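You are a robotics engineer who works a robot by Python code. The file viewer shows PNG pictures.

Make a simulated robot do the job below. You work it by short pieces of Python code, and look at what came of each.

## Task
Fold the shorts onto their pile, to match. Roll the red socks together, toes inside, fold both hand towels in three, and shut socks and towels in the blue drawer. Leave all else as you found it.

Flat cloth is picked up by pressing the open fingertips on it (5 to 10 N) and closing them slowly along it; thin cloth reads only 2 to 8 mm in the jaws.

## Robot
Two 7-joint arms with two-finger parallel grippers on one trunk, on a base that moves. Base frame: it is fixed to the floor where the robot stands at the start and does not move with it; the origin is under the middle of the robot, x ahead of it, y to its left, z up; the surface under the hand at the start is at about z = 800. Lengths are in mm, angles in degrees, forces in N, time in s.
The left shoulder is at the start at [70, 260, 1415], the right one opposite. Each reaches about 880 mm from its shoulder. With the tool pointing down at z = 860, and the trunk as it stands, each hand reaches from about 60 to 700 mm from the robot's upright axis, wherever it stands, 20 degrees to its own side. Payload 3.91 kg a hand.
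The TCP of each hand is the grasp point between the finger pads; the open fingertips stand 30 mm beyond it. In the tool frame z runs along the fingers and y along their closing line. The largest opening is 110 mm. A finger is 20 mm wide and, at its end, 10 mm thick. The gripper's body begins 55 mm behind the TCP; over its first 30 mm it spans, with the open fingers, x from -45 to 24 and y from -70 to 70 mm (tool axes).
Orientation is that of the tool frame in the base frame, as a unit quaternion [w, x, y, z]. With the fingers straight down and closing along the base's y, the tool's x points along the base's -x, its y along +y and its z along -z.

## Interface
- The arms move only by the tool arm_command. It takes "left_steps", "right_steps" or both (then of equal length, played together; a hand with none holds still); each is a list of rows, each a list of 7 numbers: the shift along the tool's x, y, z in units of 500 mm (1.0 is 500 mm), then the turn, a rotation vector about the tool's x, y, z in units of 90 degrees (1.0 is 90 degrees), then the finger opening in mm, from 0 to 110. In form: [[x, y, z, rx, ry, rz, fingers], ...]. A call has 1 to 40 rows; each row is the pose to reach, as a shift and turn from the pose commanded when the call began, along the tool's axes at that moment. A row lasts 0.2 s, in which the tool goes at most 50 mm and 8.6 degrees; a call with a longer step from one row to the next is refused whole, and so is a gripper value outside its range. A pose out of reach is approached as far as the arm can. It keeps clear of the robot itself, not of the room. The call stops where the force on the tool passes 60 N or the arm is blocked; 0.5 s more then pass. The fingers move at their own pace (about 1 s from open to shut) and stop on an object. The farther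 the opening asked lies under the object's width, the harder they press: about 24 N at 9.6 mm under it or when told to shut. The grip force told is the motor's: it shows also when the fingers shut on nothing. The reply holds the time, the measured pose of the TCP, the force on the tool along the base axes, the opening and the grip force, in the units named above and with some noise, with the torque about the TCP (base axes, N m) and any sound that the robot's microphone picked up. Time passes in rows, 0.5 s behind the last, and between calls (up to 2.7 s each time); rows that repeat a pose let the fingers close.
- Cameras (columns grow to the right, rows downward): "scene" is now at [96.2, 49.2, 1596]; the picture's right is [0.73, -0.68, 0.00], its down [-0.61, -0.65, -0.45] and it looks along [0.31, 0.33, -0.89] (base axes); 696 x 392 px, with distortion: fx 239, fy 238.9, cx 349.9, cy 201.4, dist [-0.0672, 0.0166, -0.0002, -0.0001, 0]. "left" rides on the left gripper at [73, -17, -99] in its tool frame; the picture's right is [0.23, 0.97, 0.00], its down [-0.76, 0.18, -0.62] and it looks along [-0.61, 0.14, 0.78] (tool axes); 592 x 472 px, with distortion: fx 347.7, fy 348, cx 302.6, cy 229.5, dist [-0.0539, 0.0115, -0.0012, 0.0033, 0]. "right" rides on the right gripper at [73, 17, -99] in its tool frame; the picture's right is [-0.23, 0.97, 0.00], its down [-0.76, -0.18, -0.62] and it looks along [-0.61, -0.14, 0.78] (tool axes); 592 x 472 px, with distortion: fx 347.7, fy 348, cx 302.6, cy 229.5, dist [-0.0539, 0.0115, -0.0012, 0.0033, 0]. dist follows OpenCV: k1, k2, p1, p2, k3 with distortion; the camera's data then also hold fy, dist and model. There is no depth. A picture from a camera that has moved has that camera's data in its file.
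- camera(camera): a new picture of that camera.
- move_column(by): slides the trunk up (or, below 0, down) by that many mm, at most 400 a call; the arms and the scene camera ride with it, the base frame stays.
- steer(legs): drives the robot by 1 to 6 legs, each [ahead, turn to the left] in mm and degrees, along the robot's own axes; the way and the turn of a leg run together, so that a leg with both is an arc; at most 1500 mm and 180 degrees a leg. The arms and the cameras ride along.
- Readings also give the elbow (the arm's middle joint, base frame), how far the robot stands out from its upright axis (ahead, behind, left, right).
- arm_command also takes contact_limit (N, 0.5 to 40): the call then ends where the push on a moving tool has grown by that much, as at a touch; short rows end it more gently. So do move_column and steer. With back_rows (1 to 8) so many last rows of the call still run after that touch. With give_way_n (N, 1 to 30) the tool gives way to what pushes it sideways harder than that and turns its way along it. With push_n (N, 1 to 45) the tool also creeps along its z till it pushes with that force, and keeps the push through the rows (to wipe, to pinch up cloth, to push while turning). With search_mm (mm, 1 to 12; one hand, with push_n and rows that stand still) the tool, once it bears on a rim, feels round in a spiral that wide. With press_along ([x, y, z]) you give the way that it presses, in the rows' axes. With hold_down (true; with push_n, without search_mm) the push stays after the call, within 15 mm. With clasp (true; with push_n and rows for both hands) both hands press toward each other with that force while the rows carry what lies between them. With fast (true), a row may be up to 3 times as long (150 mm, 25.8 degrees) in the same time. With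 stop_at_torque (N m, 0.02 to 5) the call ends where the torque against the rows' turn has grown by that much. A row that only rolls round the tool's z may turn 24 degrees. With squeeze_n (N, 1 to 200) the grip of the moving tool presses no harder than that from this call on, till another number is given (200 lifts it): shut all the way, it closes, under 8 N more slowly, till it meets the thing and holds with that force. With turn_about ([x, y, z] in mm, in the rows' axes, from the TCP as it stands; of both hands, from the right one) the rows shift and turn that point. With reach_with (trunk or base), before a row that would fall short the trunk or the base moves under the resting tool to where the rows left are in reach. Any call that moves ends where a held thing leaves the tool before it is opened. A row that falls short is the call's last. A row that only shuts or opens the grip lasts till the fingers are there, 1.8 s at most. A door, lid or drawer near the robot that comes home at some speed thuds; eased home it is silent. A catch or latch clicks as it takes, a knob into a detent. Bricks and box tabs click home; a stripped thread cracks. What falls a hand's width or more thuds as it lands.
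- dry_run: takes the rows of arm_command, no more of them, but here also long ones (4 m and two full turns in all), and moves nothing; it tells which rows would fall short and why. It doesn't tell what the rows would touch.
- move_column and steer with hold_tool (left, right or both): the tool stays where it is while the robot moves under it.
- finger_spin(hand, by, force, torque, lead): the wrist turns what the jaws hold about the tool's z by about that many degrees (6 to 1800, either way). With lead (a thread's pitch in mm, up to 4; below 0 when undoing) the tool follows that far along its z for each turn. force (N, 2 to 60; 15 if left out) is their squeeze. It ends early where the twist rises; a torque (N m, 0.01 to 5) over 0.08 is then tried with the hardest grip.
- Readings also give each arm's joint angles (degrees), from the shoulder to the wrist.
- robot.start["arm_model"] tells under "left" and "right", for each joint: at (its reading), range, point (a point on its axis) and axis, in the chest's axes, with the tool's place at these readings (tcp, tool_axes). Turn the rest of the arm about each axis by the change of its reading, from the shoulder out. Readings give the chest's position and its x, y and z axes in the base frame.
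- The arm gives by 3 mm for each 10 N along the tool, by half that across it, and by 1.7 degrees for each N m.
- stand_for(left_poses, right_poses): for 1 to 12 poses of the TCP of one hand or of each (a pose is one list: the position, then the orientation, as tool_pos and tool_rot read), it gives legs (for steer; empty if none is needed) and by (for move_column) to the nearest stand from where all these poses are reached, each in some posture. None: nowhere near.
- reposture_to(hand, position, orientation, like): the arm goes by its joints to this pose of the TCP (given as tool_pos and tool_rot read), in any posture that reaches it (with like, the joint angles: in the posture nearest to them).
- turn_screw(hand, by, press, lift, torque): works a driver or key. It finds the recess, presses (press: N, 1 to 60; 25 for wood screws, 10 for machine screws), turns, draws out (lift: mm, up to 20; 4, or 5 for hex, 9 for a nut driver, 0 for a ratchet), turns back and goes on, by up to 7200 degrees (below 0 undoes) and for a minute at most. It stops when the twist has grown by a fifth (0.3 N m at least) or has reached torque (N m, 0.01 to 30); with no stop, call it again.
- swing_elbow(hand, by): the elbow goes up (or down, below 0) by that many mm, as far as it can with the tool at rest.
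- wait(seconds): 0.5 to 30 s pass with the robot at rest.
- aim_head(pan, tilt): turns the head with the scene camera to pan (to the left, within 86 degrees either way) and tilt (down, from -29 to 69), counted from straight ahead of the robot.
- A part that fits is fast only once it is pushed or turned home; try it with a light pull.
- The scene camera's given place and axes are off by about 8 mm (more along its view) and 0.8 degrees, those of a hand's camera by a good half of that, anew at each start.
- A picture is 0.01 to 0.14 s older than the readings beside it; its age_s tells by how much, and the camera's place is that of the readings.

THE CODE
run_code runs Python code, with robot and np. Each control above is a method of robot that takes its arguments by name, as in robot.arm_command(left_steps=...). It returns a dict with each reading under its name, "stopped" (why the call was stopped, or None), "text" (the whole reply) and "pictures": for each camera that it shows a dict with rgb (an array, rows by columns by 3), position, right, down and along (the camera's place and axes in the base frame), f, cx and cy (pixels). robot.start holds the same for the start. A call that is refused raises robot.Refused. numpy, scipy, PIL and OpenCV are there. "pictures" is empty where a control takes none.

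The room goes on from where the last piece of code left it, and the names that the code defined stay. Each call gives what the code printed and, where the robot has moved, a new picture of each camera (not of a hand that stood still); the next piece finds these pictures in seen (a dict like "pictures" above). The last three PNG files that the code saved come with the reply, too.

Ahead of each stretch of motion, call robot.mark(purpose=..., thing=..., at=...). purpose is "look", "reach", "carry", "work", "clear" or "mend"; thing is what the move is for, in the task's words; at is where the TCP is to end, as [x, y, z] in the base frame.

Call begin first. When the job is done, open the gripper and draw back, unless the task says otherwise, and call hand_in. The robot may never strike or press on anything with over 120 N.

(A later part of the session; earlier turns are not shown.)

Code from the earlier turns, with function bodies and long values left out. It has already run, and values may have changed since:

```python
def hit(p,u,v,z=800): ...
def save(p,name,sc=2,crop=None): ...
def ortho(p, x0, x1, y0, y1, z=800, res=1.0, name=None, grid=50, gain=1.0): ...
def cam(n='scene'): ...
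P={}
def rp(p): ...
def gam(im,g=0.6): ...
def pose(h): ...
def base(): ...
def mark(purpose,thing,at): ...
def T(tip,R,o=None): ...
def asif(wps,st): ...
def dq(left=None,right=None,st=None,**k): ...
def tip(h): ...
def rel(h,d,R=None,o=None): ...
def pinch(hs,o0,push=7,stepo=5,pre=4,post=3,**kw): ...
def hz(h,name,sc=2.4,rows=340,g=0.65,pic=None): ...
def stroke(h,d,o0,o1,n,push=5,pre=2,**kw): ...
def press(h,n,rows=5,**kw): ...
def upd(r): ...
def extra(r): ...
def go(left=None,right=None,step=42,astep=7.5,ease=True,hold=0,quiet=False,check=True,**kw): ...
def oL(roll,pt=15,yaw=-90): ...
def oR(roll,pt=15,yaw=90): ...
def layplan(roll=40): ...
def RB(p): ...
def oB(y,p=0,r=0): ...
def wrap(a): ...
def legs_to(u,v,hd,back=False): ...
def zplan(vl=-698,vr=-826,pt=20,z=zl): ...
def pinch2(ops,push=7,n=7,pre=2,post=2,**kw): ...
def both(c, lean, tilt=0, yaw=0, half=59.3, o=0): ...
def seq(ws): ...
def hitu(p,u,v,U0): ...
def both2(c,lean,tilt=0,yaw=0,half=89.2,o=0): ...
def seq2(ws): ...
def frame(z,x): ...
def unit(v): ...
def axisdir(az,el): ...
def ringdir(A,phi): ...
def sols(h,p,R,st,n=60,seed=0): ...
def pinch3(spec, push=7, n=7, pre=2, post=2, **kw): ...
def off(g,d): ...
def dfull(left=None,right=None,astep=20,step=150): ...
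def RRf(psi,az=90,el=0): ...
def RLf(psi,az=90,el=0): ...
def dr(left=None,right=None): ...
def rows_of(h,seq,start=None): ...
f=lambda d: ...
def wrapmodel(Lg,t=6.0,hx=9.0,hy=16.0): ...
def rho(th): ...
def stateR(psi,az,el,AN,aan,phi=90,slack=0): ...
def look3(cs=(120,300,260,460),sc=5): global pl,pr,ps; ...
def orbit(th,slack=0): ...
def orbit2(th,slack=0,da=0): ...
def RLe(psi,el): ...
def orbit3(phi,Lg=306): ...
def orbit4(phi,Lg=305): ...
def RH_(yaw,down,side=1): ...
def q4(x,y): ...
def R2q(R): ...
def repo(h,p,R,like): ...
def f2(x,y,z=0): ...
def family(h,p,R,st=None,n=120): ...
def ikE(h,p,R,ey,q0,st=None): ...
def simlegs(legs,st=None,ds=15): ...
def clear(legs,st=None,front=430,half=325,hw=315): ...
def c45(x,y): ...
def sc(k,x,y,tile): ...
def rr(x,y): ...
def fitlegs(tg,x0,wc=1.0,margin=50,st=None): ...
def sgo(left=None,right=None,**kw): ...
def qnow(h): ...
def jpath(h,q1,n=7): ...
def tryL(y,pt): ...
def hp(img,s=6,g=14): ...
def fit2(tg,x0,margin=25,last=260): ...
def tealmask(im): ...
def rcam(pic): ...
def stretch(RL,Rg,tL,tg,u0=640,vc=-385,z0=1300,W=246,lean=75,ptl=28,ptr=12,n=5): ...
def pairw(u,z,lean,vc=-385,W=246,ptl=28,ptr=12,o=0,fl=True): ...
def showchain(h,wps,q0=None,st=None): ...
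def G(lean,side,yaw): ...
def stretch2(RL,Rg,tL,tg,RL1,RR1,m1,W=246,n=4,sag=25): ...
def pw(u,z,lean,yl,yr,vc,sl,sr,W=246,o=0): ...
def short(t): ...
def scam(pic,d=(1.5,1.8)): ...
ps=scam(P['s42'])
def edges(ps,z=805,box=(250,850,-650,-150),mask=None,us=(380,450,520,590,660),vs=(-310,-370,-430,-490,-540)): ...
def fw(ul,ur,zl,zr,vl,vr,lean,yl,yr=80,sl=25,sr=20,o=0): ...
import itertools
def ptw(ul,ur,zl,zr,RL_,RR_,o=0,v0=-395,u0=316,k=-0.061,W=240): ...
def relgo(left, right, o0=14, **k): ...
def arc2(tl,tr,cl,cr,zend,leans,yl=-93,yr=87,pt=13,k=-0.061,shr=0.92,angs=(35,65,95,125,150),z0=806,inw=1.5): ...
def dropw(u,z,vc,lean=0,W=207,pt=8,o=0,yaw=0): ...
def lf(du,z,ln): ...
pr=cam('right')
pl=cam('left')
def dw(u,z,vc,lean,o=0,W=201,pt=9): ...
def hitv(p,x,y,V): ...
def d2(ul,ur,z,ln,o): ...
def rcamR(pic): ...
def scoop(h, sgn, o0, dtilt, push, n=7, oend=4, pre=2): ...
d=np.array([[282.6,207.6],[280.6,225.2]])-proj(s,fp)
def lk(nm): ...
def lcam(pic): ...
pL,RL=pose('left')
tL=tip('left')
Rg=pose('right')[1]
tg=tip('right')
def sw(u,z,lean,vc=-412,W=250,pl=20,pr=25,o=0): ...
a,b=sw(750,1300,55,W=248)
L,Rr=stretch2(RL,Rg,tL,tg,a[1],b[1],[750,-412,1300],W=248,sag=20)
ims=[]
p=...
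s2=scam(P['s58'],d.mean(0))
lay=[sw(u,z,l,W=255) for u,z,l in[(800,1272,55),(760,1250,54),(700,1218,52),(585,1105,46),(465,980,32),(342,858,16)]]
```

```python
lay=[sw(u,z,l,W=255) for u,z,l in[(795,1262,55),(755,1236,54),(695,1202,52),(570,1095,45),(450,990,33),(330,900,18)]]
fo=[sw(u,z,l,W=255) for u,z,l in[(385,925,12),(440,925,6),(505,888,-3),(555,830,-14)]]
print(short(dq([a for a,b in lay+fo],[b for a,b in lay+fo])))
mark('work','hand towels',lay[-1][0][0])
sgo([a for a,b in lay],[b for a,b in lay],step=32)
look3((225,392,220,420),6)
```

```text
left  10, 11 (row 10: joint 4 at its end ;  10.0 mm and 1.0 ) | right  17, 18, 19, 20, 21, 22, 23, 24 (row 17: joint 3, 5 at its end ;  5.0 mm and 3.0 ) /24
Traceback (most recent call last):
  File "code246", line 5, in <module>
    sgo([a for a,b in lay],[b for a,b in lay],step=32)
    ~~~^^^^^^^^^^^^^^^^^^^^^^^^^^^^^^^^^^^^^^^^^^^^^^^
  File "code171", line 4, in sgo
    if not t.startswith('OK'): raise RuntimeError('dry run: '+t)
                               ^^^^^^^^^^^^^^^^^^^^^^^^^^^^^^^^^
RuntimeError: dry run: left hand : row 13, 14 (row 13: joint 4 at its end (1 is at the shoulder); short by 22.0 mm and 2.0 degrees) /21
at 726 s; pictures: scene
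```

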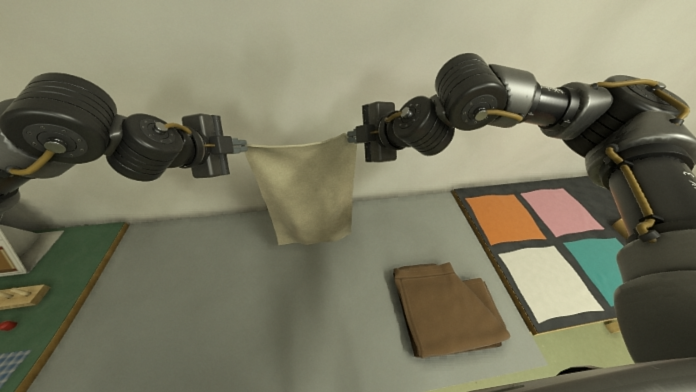

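```python
path=[(795,1262),(755,1236),(695,1202),(570,1095),(450,985),(335,885)]
fp_=[(385,915),(440,925),(505,888),(555,830)]
ok=[]
for lm,le,pl_,pr_ in itertools.product([(48,42,28,16),(40,30,15,5),(55,60,60,50),(50,45,35,25)],[0,10,25,35],[20,32],[25,35]):
    ls=[55,*lm,le]; lf2=[le*0.8,le*0.5,-3,-14]
    lay=[sw(u,z,l,W=255,pl=pl_,pr=pr_) for (u,z),l in zip(path,ls)]; fo=[sw(u,z,l,W=255,pl=pl_,pr=min(pr_,22)) for (u,z),l in zip(fp_,lf2)]
    t1=dq([a for a,b in lay],[b for a,b in lay],step=32)
    if t1.startswith('OK'):
        t2=dq([a for a,b in lay+fo],[b for a,b in lay+fo],step=32); print(lm,le,pl_,pr_,short(t2)[:150])
```

```text
(48, 42, 28, 16) 0 20 25 OK /30
(48, 42, 28, 16) 0 20 35 OK /31
(48, 42, 28, 16) 0 32 25 OK /30
(48, 42, 28, 16) 0 32 35 OK /31
(48, 42, 28, 16) 10 20 25 OK /30
(48, 42, 28, 16) 10 20 35 OK /31
(48, 42, 28, 16) 10 32 25 OK /30
(48, 42, 28, 16) 10 32 35 OK /31
(48, 42, 28, 16) 25 20 25 OK /31
(48, 42, 28, 16) 25 20 35 OK /31
(48, 42, 28, 16) 25 32 25 OK /31
(48, 42, 28, 16) 25 32 35 OK /31
(48, 42, 28, 16) 35 20 25 right  25 (row 25: the arm can't take that pose from this posture;  28.0 mm and 5.0 ) /31
(48, 42, 28, 16) 35 20 35 right  25, 26, 27 (row 25: the arm can't take that pose from this posture;  5.0 mm and 1.0 ) /32
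(48, 42, 28, 16) 35 32 25 right  25 (row 25: the arm can't take that pose from this posture;  28.0 mm and 5.0 ) /31
(48, 42, 28, 16) 35 32 35 OK /32
(40, 30, 15, 5) 0 20 25 OK /31
(40, 30, 15, 5) 0 20 35 OK /31
(40, 30, 15, 5) 0 32 25 OK /31
(40, 30, 15, 5) 0 32 35 OK /31
(40, 30, 15, 5) 10 20 25 OK /31
(40, 30, 15, 5) 10 20 35 OK /31
(40, 30, 15, 5) 10 32 25 OK /31
(40, 30, 15, 5) 10 32 35 OK /31
(40, 30, 15, 5) 25 20 25 OK /31
(40, 30, 15, 5) 25 20 35 OK /32
(40, 30, 15, 5) 25 32 25 OK /32
(40, 30, 15, 5) 25 32 35 OK /32
(40, 30, 15, 5) 35 20 25 right  26 (row 26: the arm can't take that pose from this posture;  28.0 mm and 5.0 ) /32
(40, 30, 15, 5) 35 20 35 right  26, 27, 28 (row 26: the arm can't take that pose from this posture;  5.0 mm and 1.0 ) /33
(40, 30, 15, 5) 35 32 25 right  26 (row 26: the arm can't take that pose from this posture;  28.0 mm and 5.0 ) /32
(40, 30, 15, 5) 35 32 35 right  26, 27, 28 (row 26: the arm can't take that pose from this posture;  5.0 mm and 1.0 ) /33
(55, 60, 60, 50) 0 20 25 OK /32
(55, 60, 60, 50) 0 20 35 OK /33
(55, 60, 60, 50) 0 32 25 OK /33
(55, 60, 60, 50) 0 32 35 OK /33
(55, 60, 60, 50) 10 20 25 OK /31
(55, 60, 60, 50) 10 20 35 OK /32
(55, 60, 60, 50) 10 32 25 OK /32
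(55, 60, 60, 50) 10 32 35 OK /32
(55, 60, 60, 50) 25 20 25 OK /31
(55, 60, 60, 50) 25 20 35 OK /31
(55, 60, 60, 50) 25 32 25 OK /31
(55, 60, 60, 50) 25 32 35 OK /31
(55, 60, 60, 50) 35 20 25 OK /31
(55, 60, 60, 50) 35 20 35 right  25 (row 25: the arm can't take that pose from this posture;  28.0 mm and 5.0 ) /31
(55, 60, 60, 50) 35 32 25 right  25 (row 25: the arm can't take that pose from this posture;  28.0 mm and 5.0 ) /31
(55, 60, 60, 50) 35 32 35 right  25, 26, 27 (row 25: the arm can't take that pose from this posture;  5.0 mm and 1.0 ) /32
(50, 45, 35, 25) 0 20 25 OK /30
(50, 45, 35, 25) 0 20 35 OK /31
(50, 45, 35, 25) 0 32 25 OK /31
(50, 45, 35, 25) 0 32 35 OK /31
(50, 45, 35, 25) 10 20 25 OK /30
(50, 45, 35, 25) 10 20 35 OK /31
(50, 45, 35, 25) 10 32 25 OK /31
(50, 45, 35, 25) 10 32 35 OK /31
(50, 45, 35, 25) 25 20 25 OK /31
(50, 45, 35, 25) 25 20 35 OK /31
(50, 45, 35, 25) 25 32 25 OK /31
(50, 45, 35, 25) 25 32 35 OK /31
(50, 45, 35, 25) 35 20 25 OK /31
(50, 45, 35, 25) 35 20 35 right  25 (row 25: the arm can't take that pose from this posture;  28.0 mm and 5.0 ) /31
(50, 45, 35, 25) 35 32 25 right  25 (row 25: the arm can't take that pose from this posture;  28.0 mm and 5.0 ) /31
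(50, 45, 35, 25) 35 32 35 right  25, 26, 27 (row 25: the arm can't take that pose from this posture;  5.0 mm and 1.0 ) /32
at 726 s; pictures: scene
```

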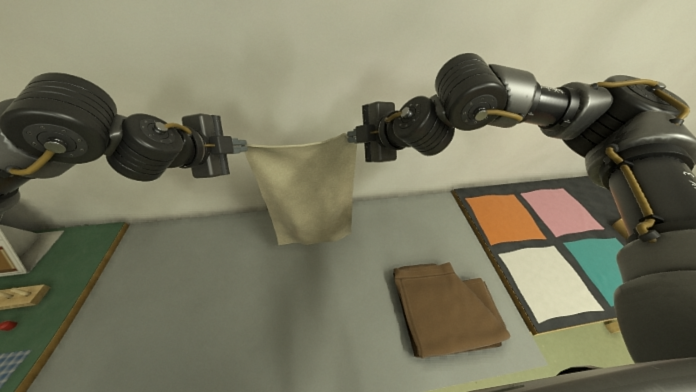

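```python
path=[(795,1262),(755,1236),(695,1202),(570,1095),(450,985),(330,885)]
lay=[sw(u,z,l,W=255,pl=20,pr=25) for (u,z),l in zip(path,[55,48,42,28,16,10])]
mark('work','hand towels',lay[-1][0][0])
sgo([a for a,b in lay],[b for a,b in lay],step=32)
look3((225,392,220,420),6)
```

```text
left [ 326.7 -273.1  910.9] ypr [-93.6  19.3  11. ] open 2.7 grip 9.1 F [ 0.4 -0.7 -0.1] elb [ 271.   86. 1166.] q [ 16.  52. -82. 133. -24. -59.  21.]
right [ 325.3 -553.6  912.2] ypr [ 94.9  24.4 -11. ] open 2.5 grip 18.9 F [ 0.6  1.2 -0.4] elb [ 321. -936. 1126.] q [ 24.  40. -93. 130. -22. -62.  26.]
base (np.float64(127.5), np.float64(-458.2), -0.2, 1409.9) t 731.3
left joints allow a turn about the tool's z of: [190.0, -150.0]
right joints allow a turn about the tool's z of: [140.0, -200.0]
at 732 s; pictures: scene, right, left, a.png, b.png, c.png
```

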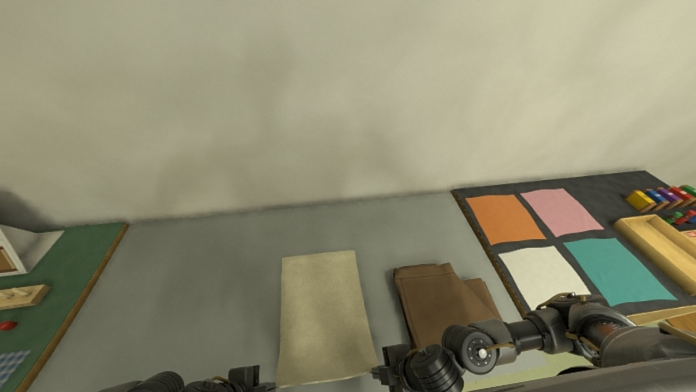

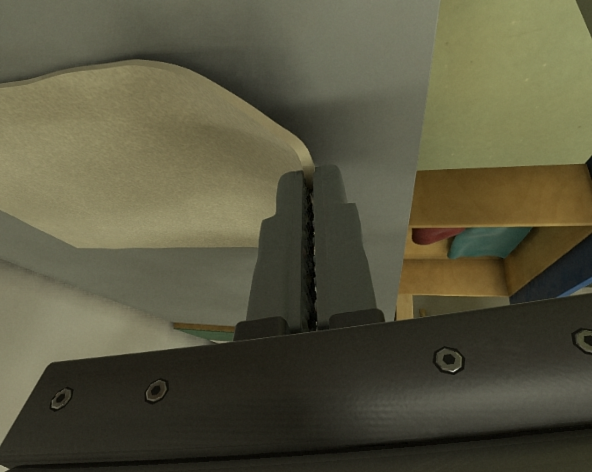

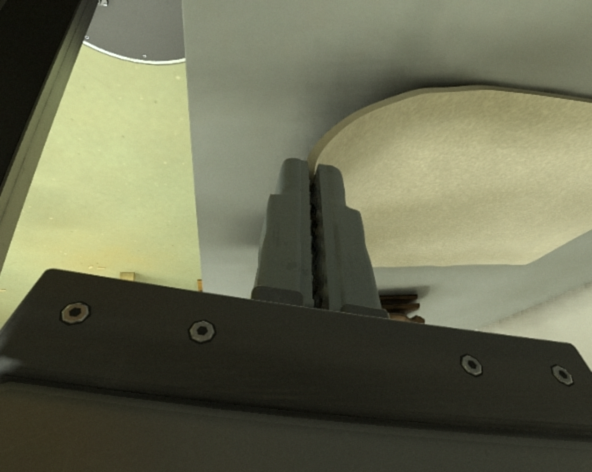

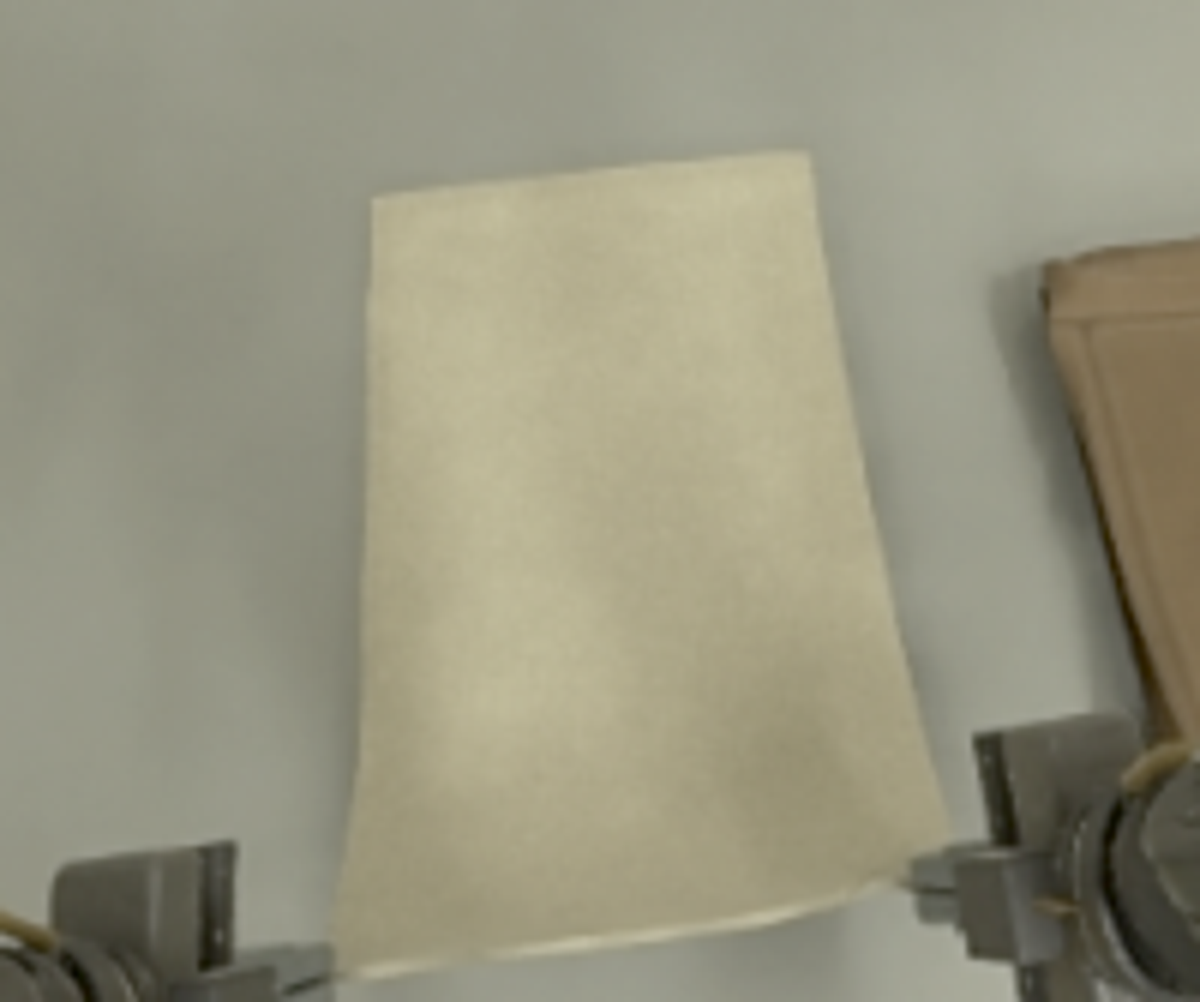

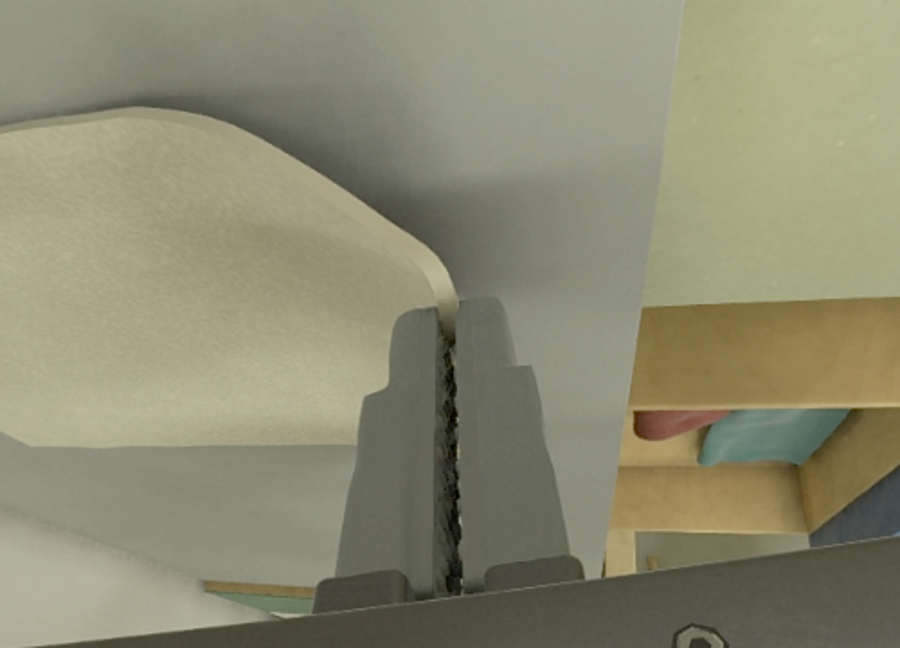

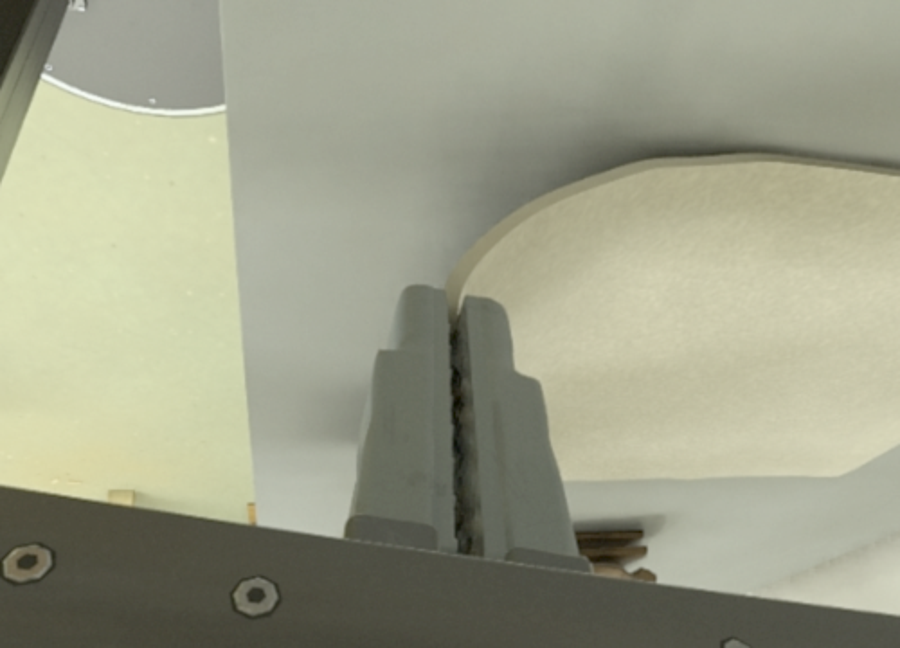

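```python
P['s59']=ps; s2=scam(ps,d.mean(0))
for px in[(281.7,257.6),(354.6,250),(280.2,330),(369,327)]: print(hit(s2,*px,805).round())
print('R cam far-left',hit(rcam(pr),78,247,805).round(),'L cam far-right',hit(rp(pl),528,264,805).round())
ortho(s2,280,800,-640,-200,z=805,res=0.5,name='a.png',grid=50,gain=1.2); print(tip('left'),tip('right'))
```

```text
[ 744. -272.  805.]
[ 739. -551.  805.]
[ 485. -278.  805.]
[ 457. -554.  805.]
R cam far-left [ 720. -292.  805.] L cam far-right [ 732. -539.  805.]
[ 331.8 -283.1  883.1] [ 330.  -541.   885.4]
at 732 s; pictures: a.png
```

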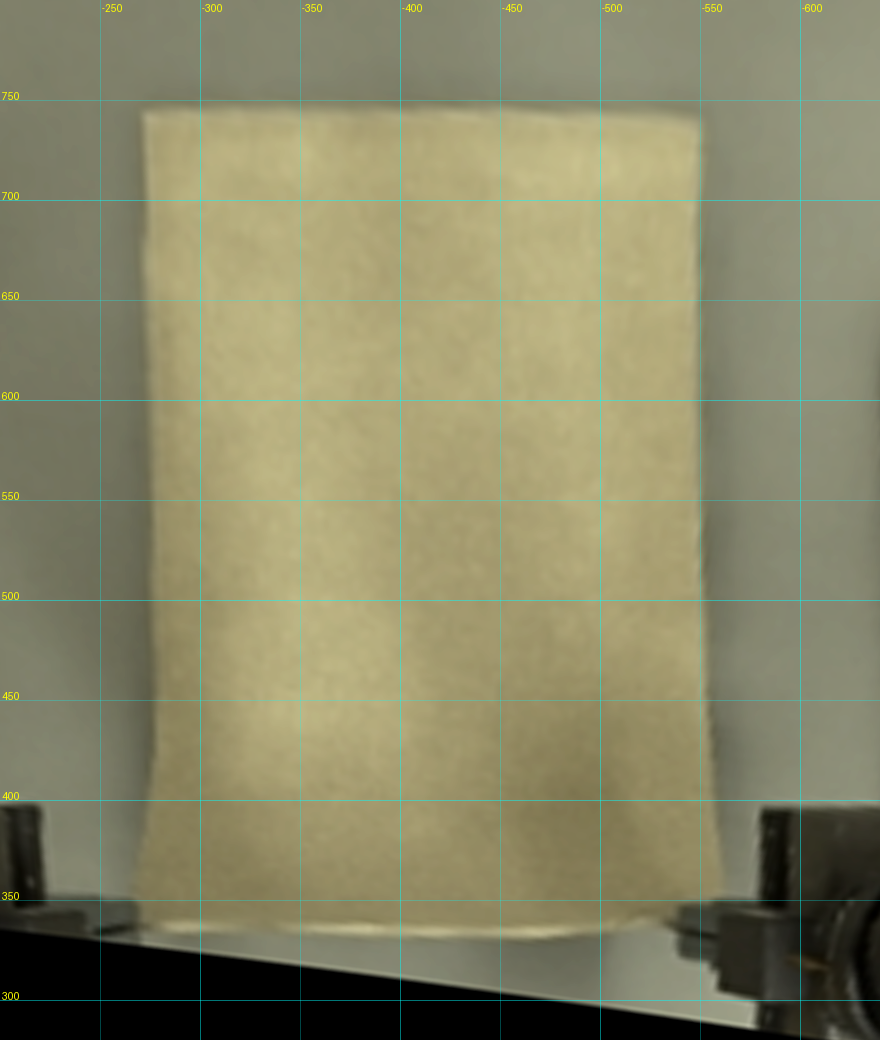

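```python
fo=[sw(u,z,l,W=254,vc=-412.5,pl=20,pr=22) for u,z,l in[(380,916,8),(442,927,4),(517,893,-4),(570,829,-14)]]
rl=[sw(584,832,-14,W=254,vc=-412.5,pl=20,pr=22,o=24),sw(606,850,-10,W=252,vc=-412.5,pl=18,pr=20,o=36),sw(690,905,-3,W=246,vc=-412.5,pl=14,pr=16,o=48),sw(728,925,-3.5,W=244,vc=-412.5,pl=13,pr=13,o=50)]
print(short(dq([a for a,b in fo+rl],[b for a,b in fo+rl],step=26)))
mark('work','hand towels',fo[-1][0][0])
sgo([a for a,b in fo],[b for a,b in fo],step=26,astep=6)
look3((225,392,220,420),6)
```

```text
OK /20
left [ 576.6 -276.2  856.3] ypr [-85.1  19.9 -15.1] open 2.7 grip 9.4 F [-0.   0.2 -0.1] elb [ 479.  -46. 1202.] q [ 53.  28. -86.  71. -63.  -1.  38.]
right [ 575.6 -551.2  856. ] ypr [84.3 21.3 15.2] open 2.5 grip 19.2 F [-0.2  0.7  0. ] elb [ 503. -812. 1204.] q [ 56.  19. -94.  70. -57.   1.  48.]
base (np.float64(127.5), np.float64(-458.2), -0.2, 1409.3) t 734.9
left joints allow a turn about the tool's z of: [240.0, -140.0]
right joints allow a turn about the tool's z of: [140.0, -250.0]
at 735 s; pictures: scene, right, left, a.png, b.png, c.png
```

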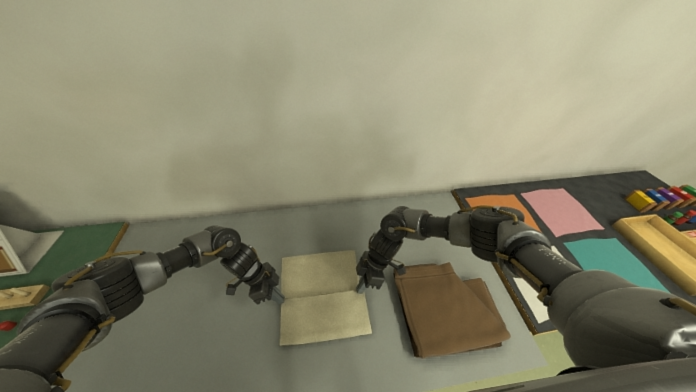

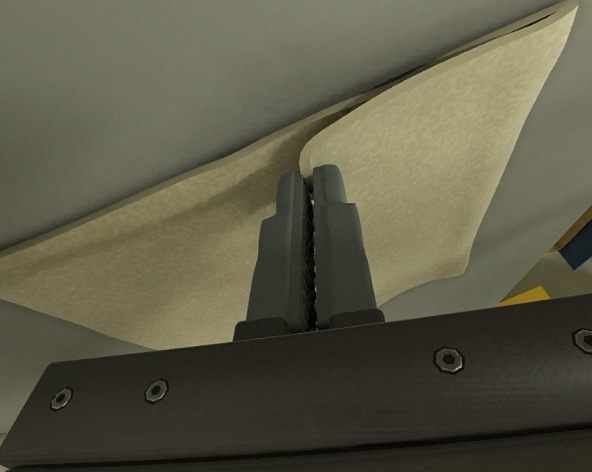

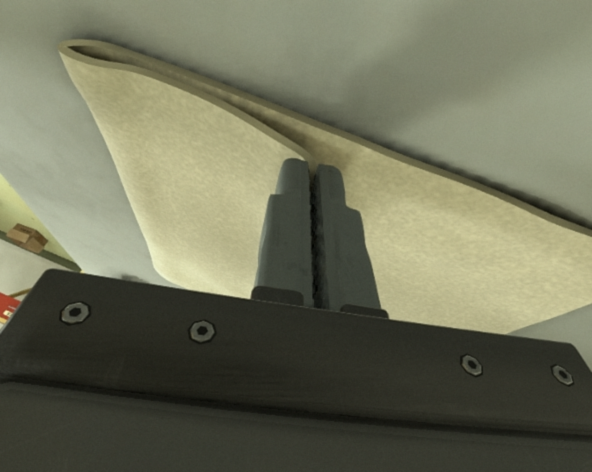

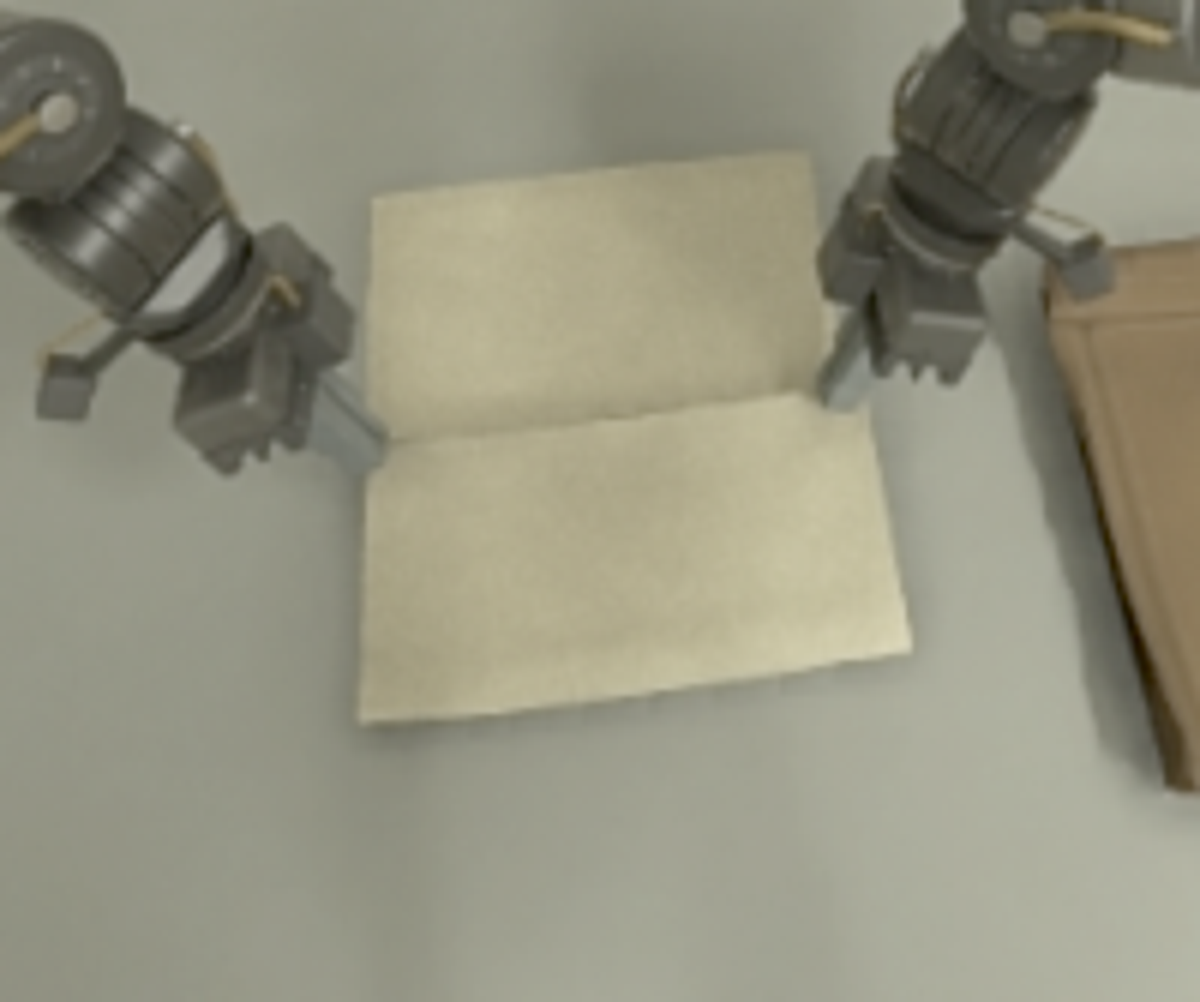

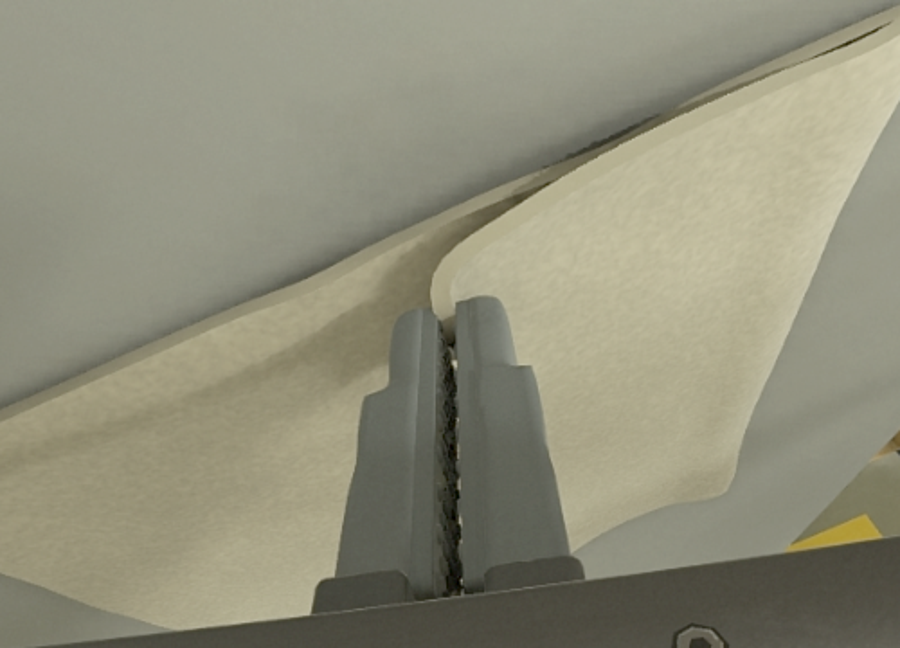

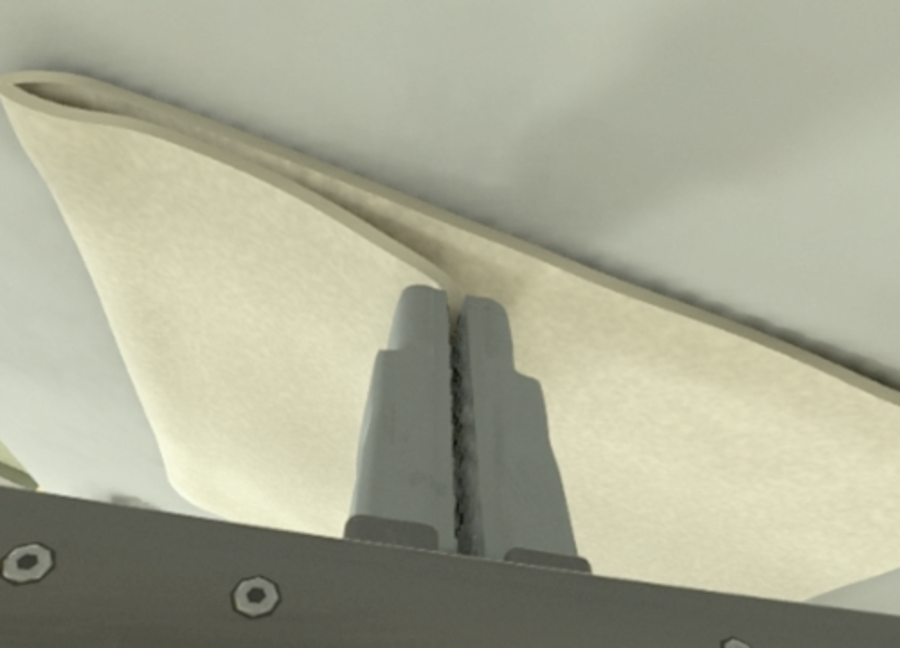

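```python
s2=scam(ps,d.mean(0))
print([hit(s2,*px,811).round() for px in[(279.5,345),(325,340),(371.5,333)]],[hit(s2,*px,805).round() for px in[(281.7,257.4),(354.6,250)]],[hit(s2,*px,826).round() for px in[(290,297),(320,294),(350,290)]])
print(hit(rp(pl),58,47,811).round(),hit(rcam(pr),577,3,811).round())
```

```text
[array([ 441., -279.,  811.]), array([ 437., -415.,  811.]), array([ 437., -557.,  811.])] [array([ 744., -272.,  805.]), array([ 739., -551.,  805.])] [array([ 579., -311.,  826.]), array([ 576., -410.,  826.]), array([ 576., -510.,  826.])]
[ 440. -285.  811.] [ 446. -563.  811.]
at 735 s; pictures: none, as the robot has not moved
```

```python
rl=[sw(584,831,-14,W=254,vc=-412.5,pl=20,pr=22,o=24),sw(606,850,-10,W=252,vc=-412.5,pl=18,pr=20,o=36),sw(690,912,-3,W=246,vc=-412,pl=14,pr=16,o=48),sw(730,932,-3.5,W=244,vc=-411,pl=13,pr=13,o=50)]
t=dq([a for a,b in rl],[b for a,b in rl],step=26); print(short(t))
if t.startswith('OK'):
    mark('clear','hand towels',rl[-1][0][0])
    r=relgo([a for a,b in rl],[b for a,b in rl],step=26)
    mark('reach','hand towels',[732,-283,836])
    r=upd(robot.move_column(by=-55)); print(tip('left'),tip('right'),base())
    look3((225,392,220,420),6)
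```

```text
OK /9
left [ 731.5 -282.2  960.9] ypr [-88.9  12.9  -3.6] open 49.9 grip 0.0 F [0.2 0.2 0. ] elb [ 548. -116. 1286.] q [ 70.  17. -88.  51. -71.   0.  33.]
right [ 731.8 -540.2  961. ] ypr [89.  13.1  3.7] open 48.8 grip 0.0 F [ 0.1  0.9 -0.3] elb [ 561. -721. 1298.] q [ 74.   6. -98.  47. -66.   7.  42.]
base (np.float64(127.5), np.float64(-458.2), -0.2, 1409.9) t 737.9
left joints allow a turn about the tool's z of: [240.0, -150.0]
right joints allow a turn about the tool's z of: [150.0, -250.0]
[ 729.8 -288.5  876.5] [ 730.5 -533.5  877.3] (np.float64(127.5), np.float64(-458.2), -0.2, 1354.7)
at 739 s; pictures: scene, right, left, a.png, b.png, c.png
```

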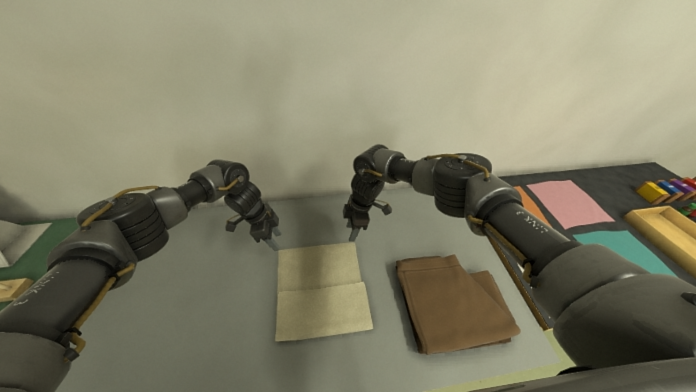

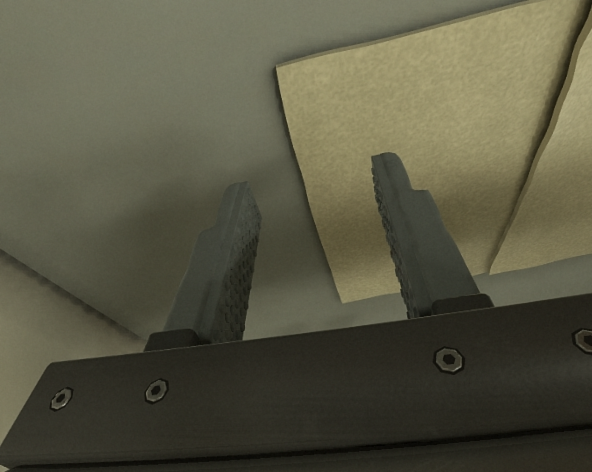

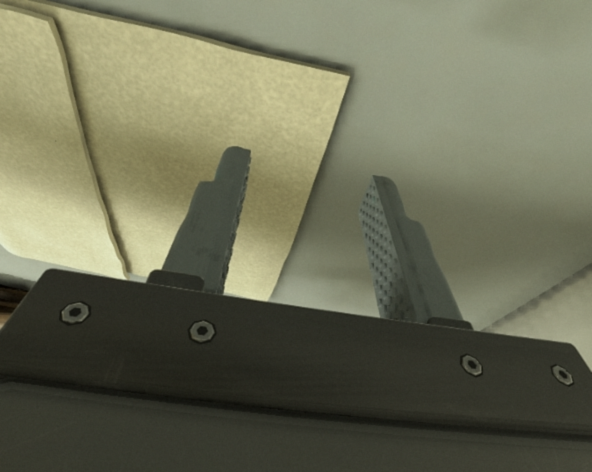

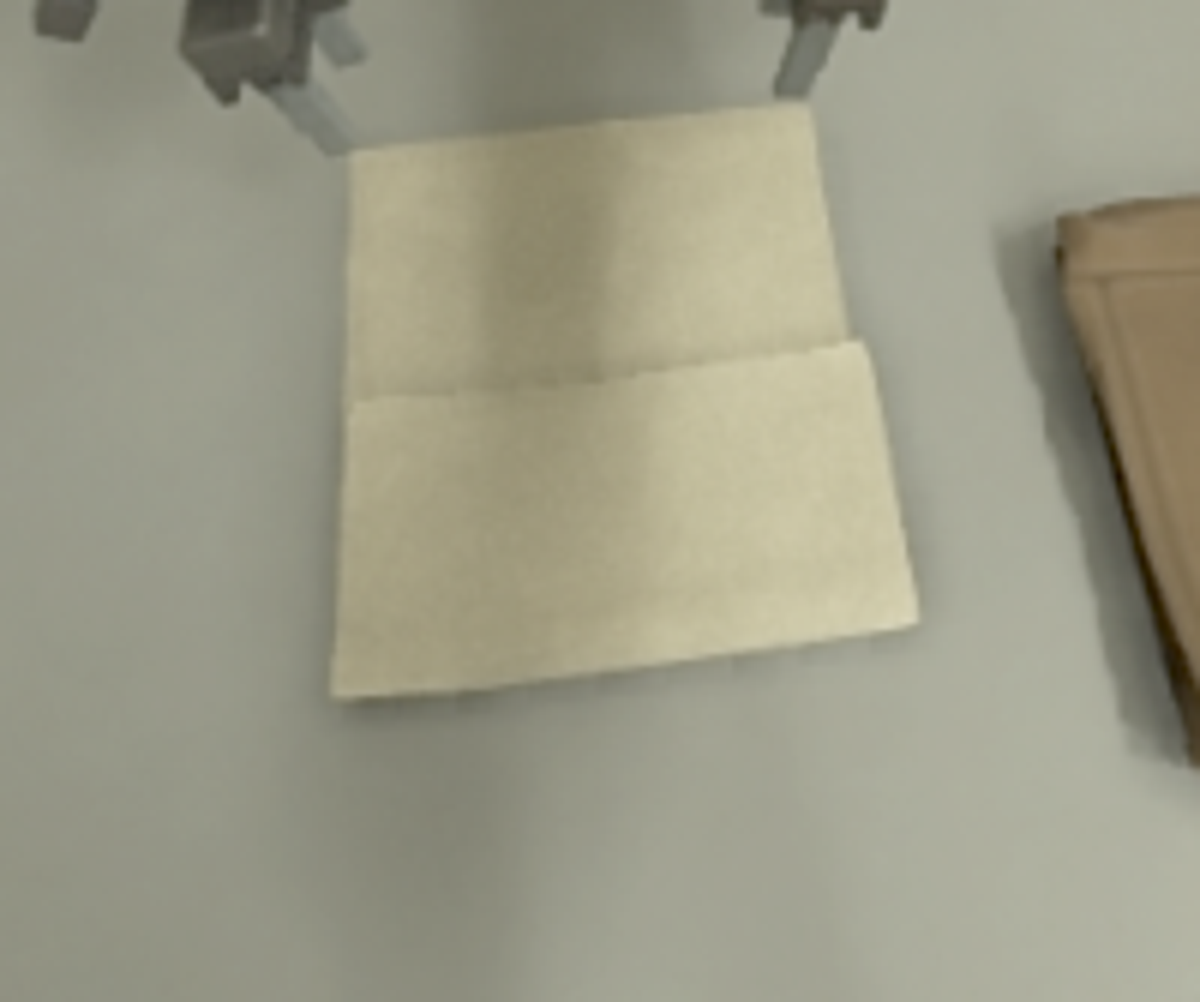

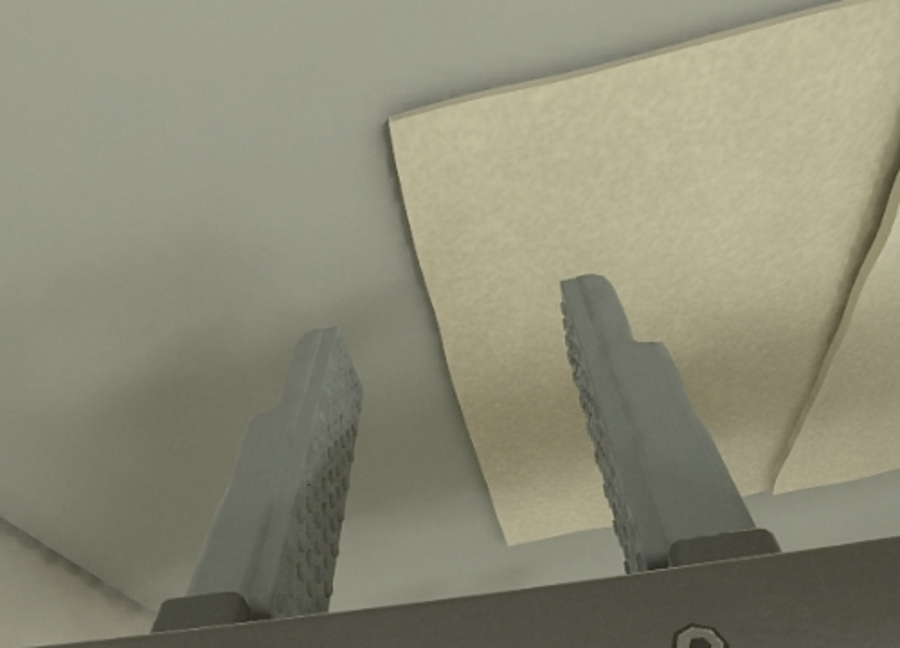

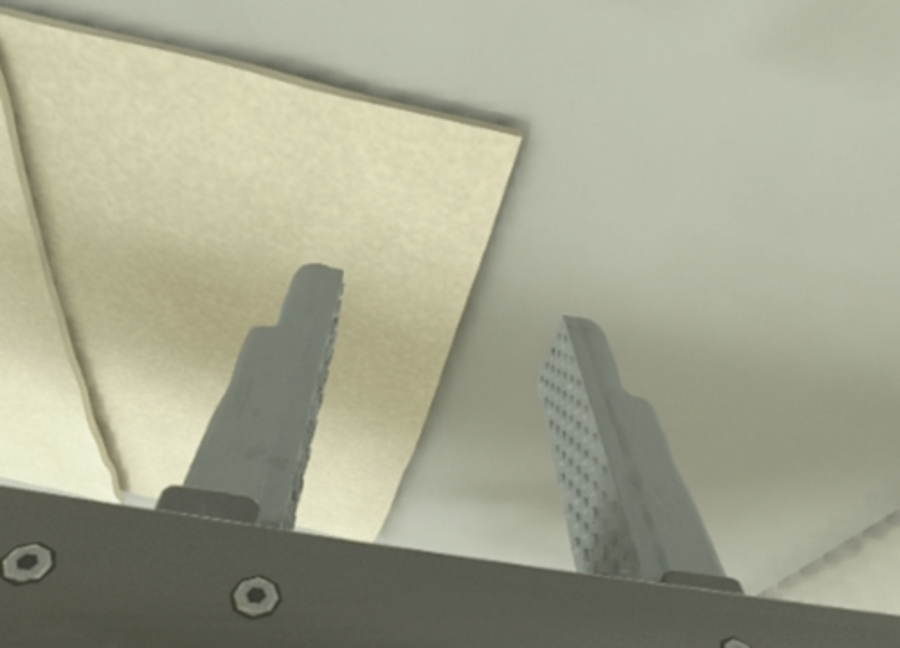

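```python
cl=hit(lcam(pl),349.5,76,805); cr=hit(rcam(pr),277,67,805); s2=scam(ps,d.mean(0))
print(cl.round(),cr.round(),'flap',hit(lcam(pl),57,20,810).round(),hit(rcam(pr),588,20,810).round(),[hit(s2,*px,810).round() for px in[(279,291),(320,288),(363.5,281.5)]])
RLs=oL(-3.5,13,-90); RRs=oR(-3.5,13,90)
gl=np.array([cl[0]-9,cl[1]-15,820]); gr_=np.array([cr[0]-9,cr[1]+16,820]); print(gl,gr_)
t=dq([T(gl,RLs,50),T(gl-[0,0,18],RLs,50)],[T(gr_,RRs,50),T(gr_-[0,0,18],RRs,50)]); print(short(t))
if t.startswith('OK'):
    sgo([T(gl,RLs,50)],[T(gr_,RRs,50)],quiet=True)
    r=go([rel('left',[0,0,-16])],[rel('right',[0,0,-16])],step=8,ease=False,contact_limit=3); print(tip('left'),tip('right'))
    look3((225,392,220,420),4)
```

```text
[ 742. -275.  805.] [ 736. -553.  805.] flap [ 588. -284.  810.] [ 580. -537.  810.] [array([ 587., -283.,  810.]), array([ 580., -414.,  810.]), array([ 582., -556.,  810.])]
[ 732.9 -290.   820. ] [ 726.8 -536.8  820. ]
OK /3
left [ 735.2 -283.2  833.6] ypr [-89.4  12.9  -3.6] open 50.0 grip 0.1 F [0.1 0.2 1.1] elb [ 543. -179. 1197.] q [ 66.   7. -96.  29. -63.  10.  23.]
right [ 728.3 -543.5  833.5] ypr [89.  13.1  3.7] open 48.8 grip 0.0 F [0.3 0.3 1.1] elb [ 542. -673. 1201.] q [  67.   -2. -106.   28.  -58.   15.   35.]
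base (np.float64(127.5), np.float64(-458.2), -0.2, 1354.8) t 741.1
left joints allow a turn about the tool's z of: [240.0, -180.0]
right joints allow a turn about the tool's z of: [150.0, -240.0]
[ 733.4 -289.9  804.4] [ 726.5 -536.7  804.3]
at 741 s; pictures: scene, right, left, a.png, b.png, c.png
```

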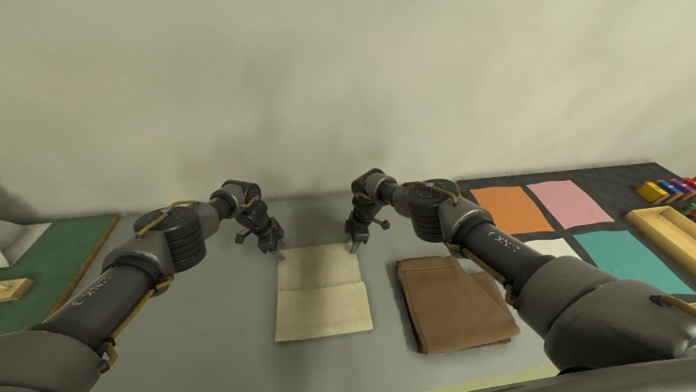

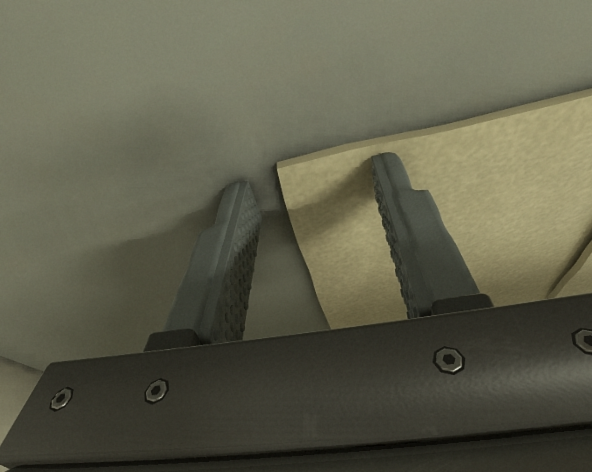

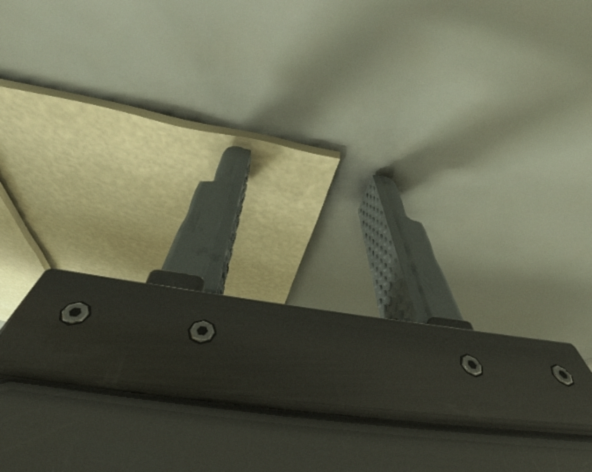

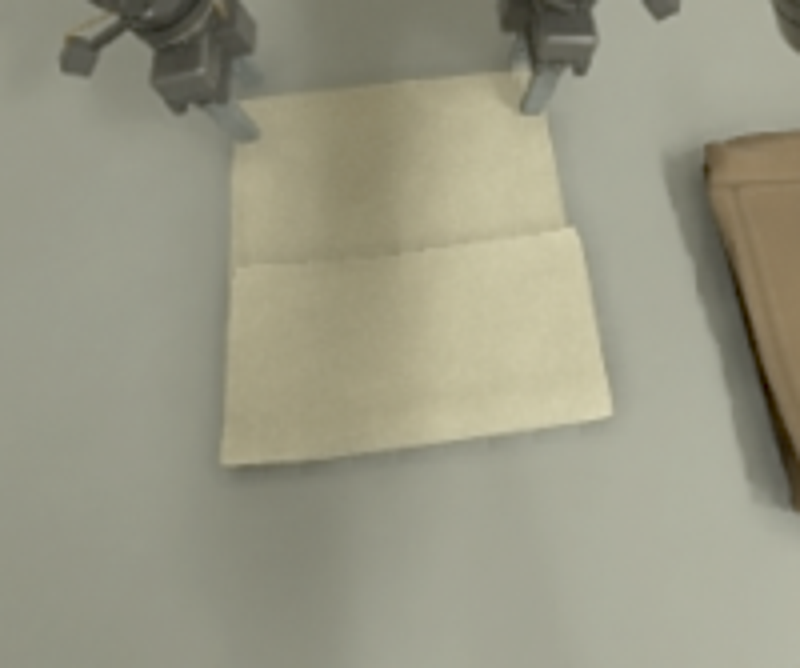

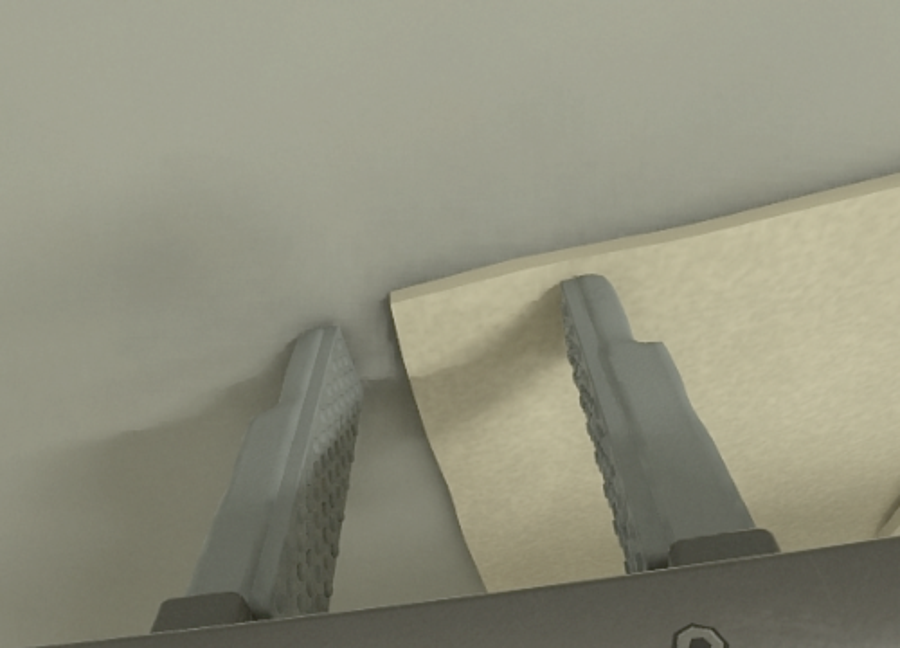

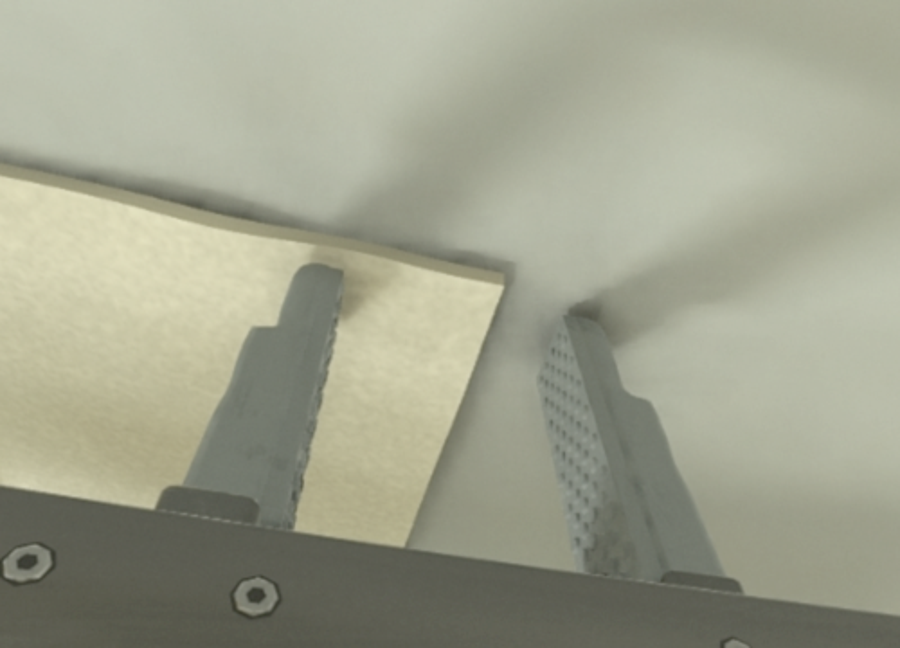

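```python
mark('reach','hand towels',pose('left')[0]+[-22,0,0])
r=pinch3({'left':(50,0,[-22,0,0]),'right':(49,0,[-22,0,0])},push=6,n=7,pre=2,post=2)
pr=cam('right'); pl=cam('left'); save(np.hstack([gam(pl['rgb'],0.8)[60:320,180:440],gam(pr['rgb'],0.8)[60:320,180:440]]),'a.png',3)
```

```text
left [ 713.1 -284.5  833.9] ypr [-89.6  12.7  -3.1] open 4.5 grip 19.9 F [1.8 0.1 4.9] elb [ 535. -134. 1191.] q [ 64.  14. -92.  45. -63.   1.  29.]
right [ 706.5 -543.3  833.8] ypr [89.3 13.   3.5] open 4.8 grip 18.2 F [1.5 0.5 5.6] elb [ 544. -715. 1198.] q [  67.    4. -101.   43.  -59.    5.   39.]
base (np.float64(127.5), np.float64(-458.2), -0.2, 1354.7) t 743.6
left_mean force: [1.4, 1.39, 5.94]
right_mean force: [1.33, 1.12, 5.51]
left joints allow a turn about the tool's z of: [240.0, -360.0]
right joints allow a turn about the tool's z of: [240.0, -240.0]
[array([ 711.6, -291.1,  804.7]), array([ 704.7, -536.6,  804.6])]
at 744 s; pictures: scene, right, left, a.png
```

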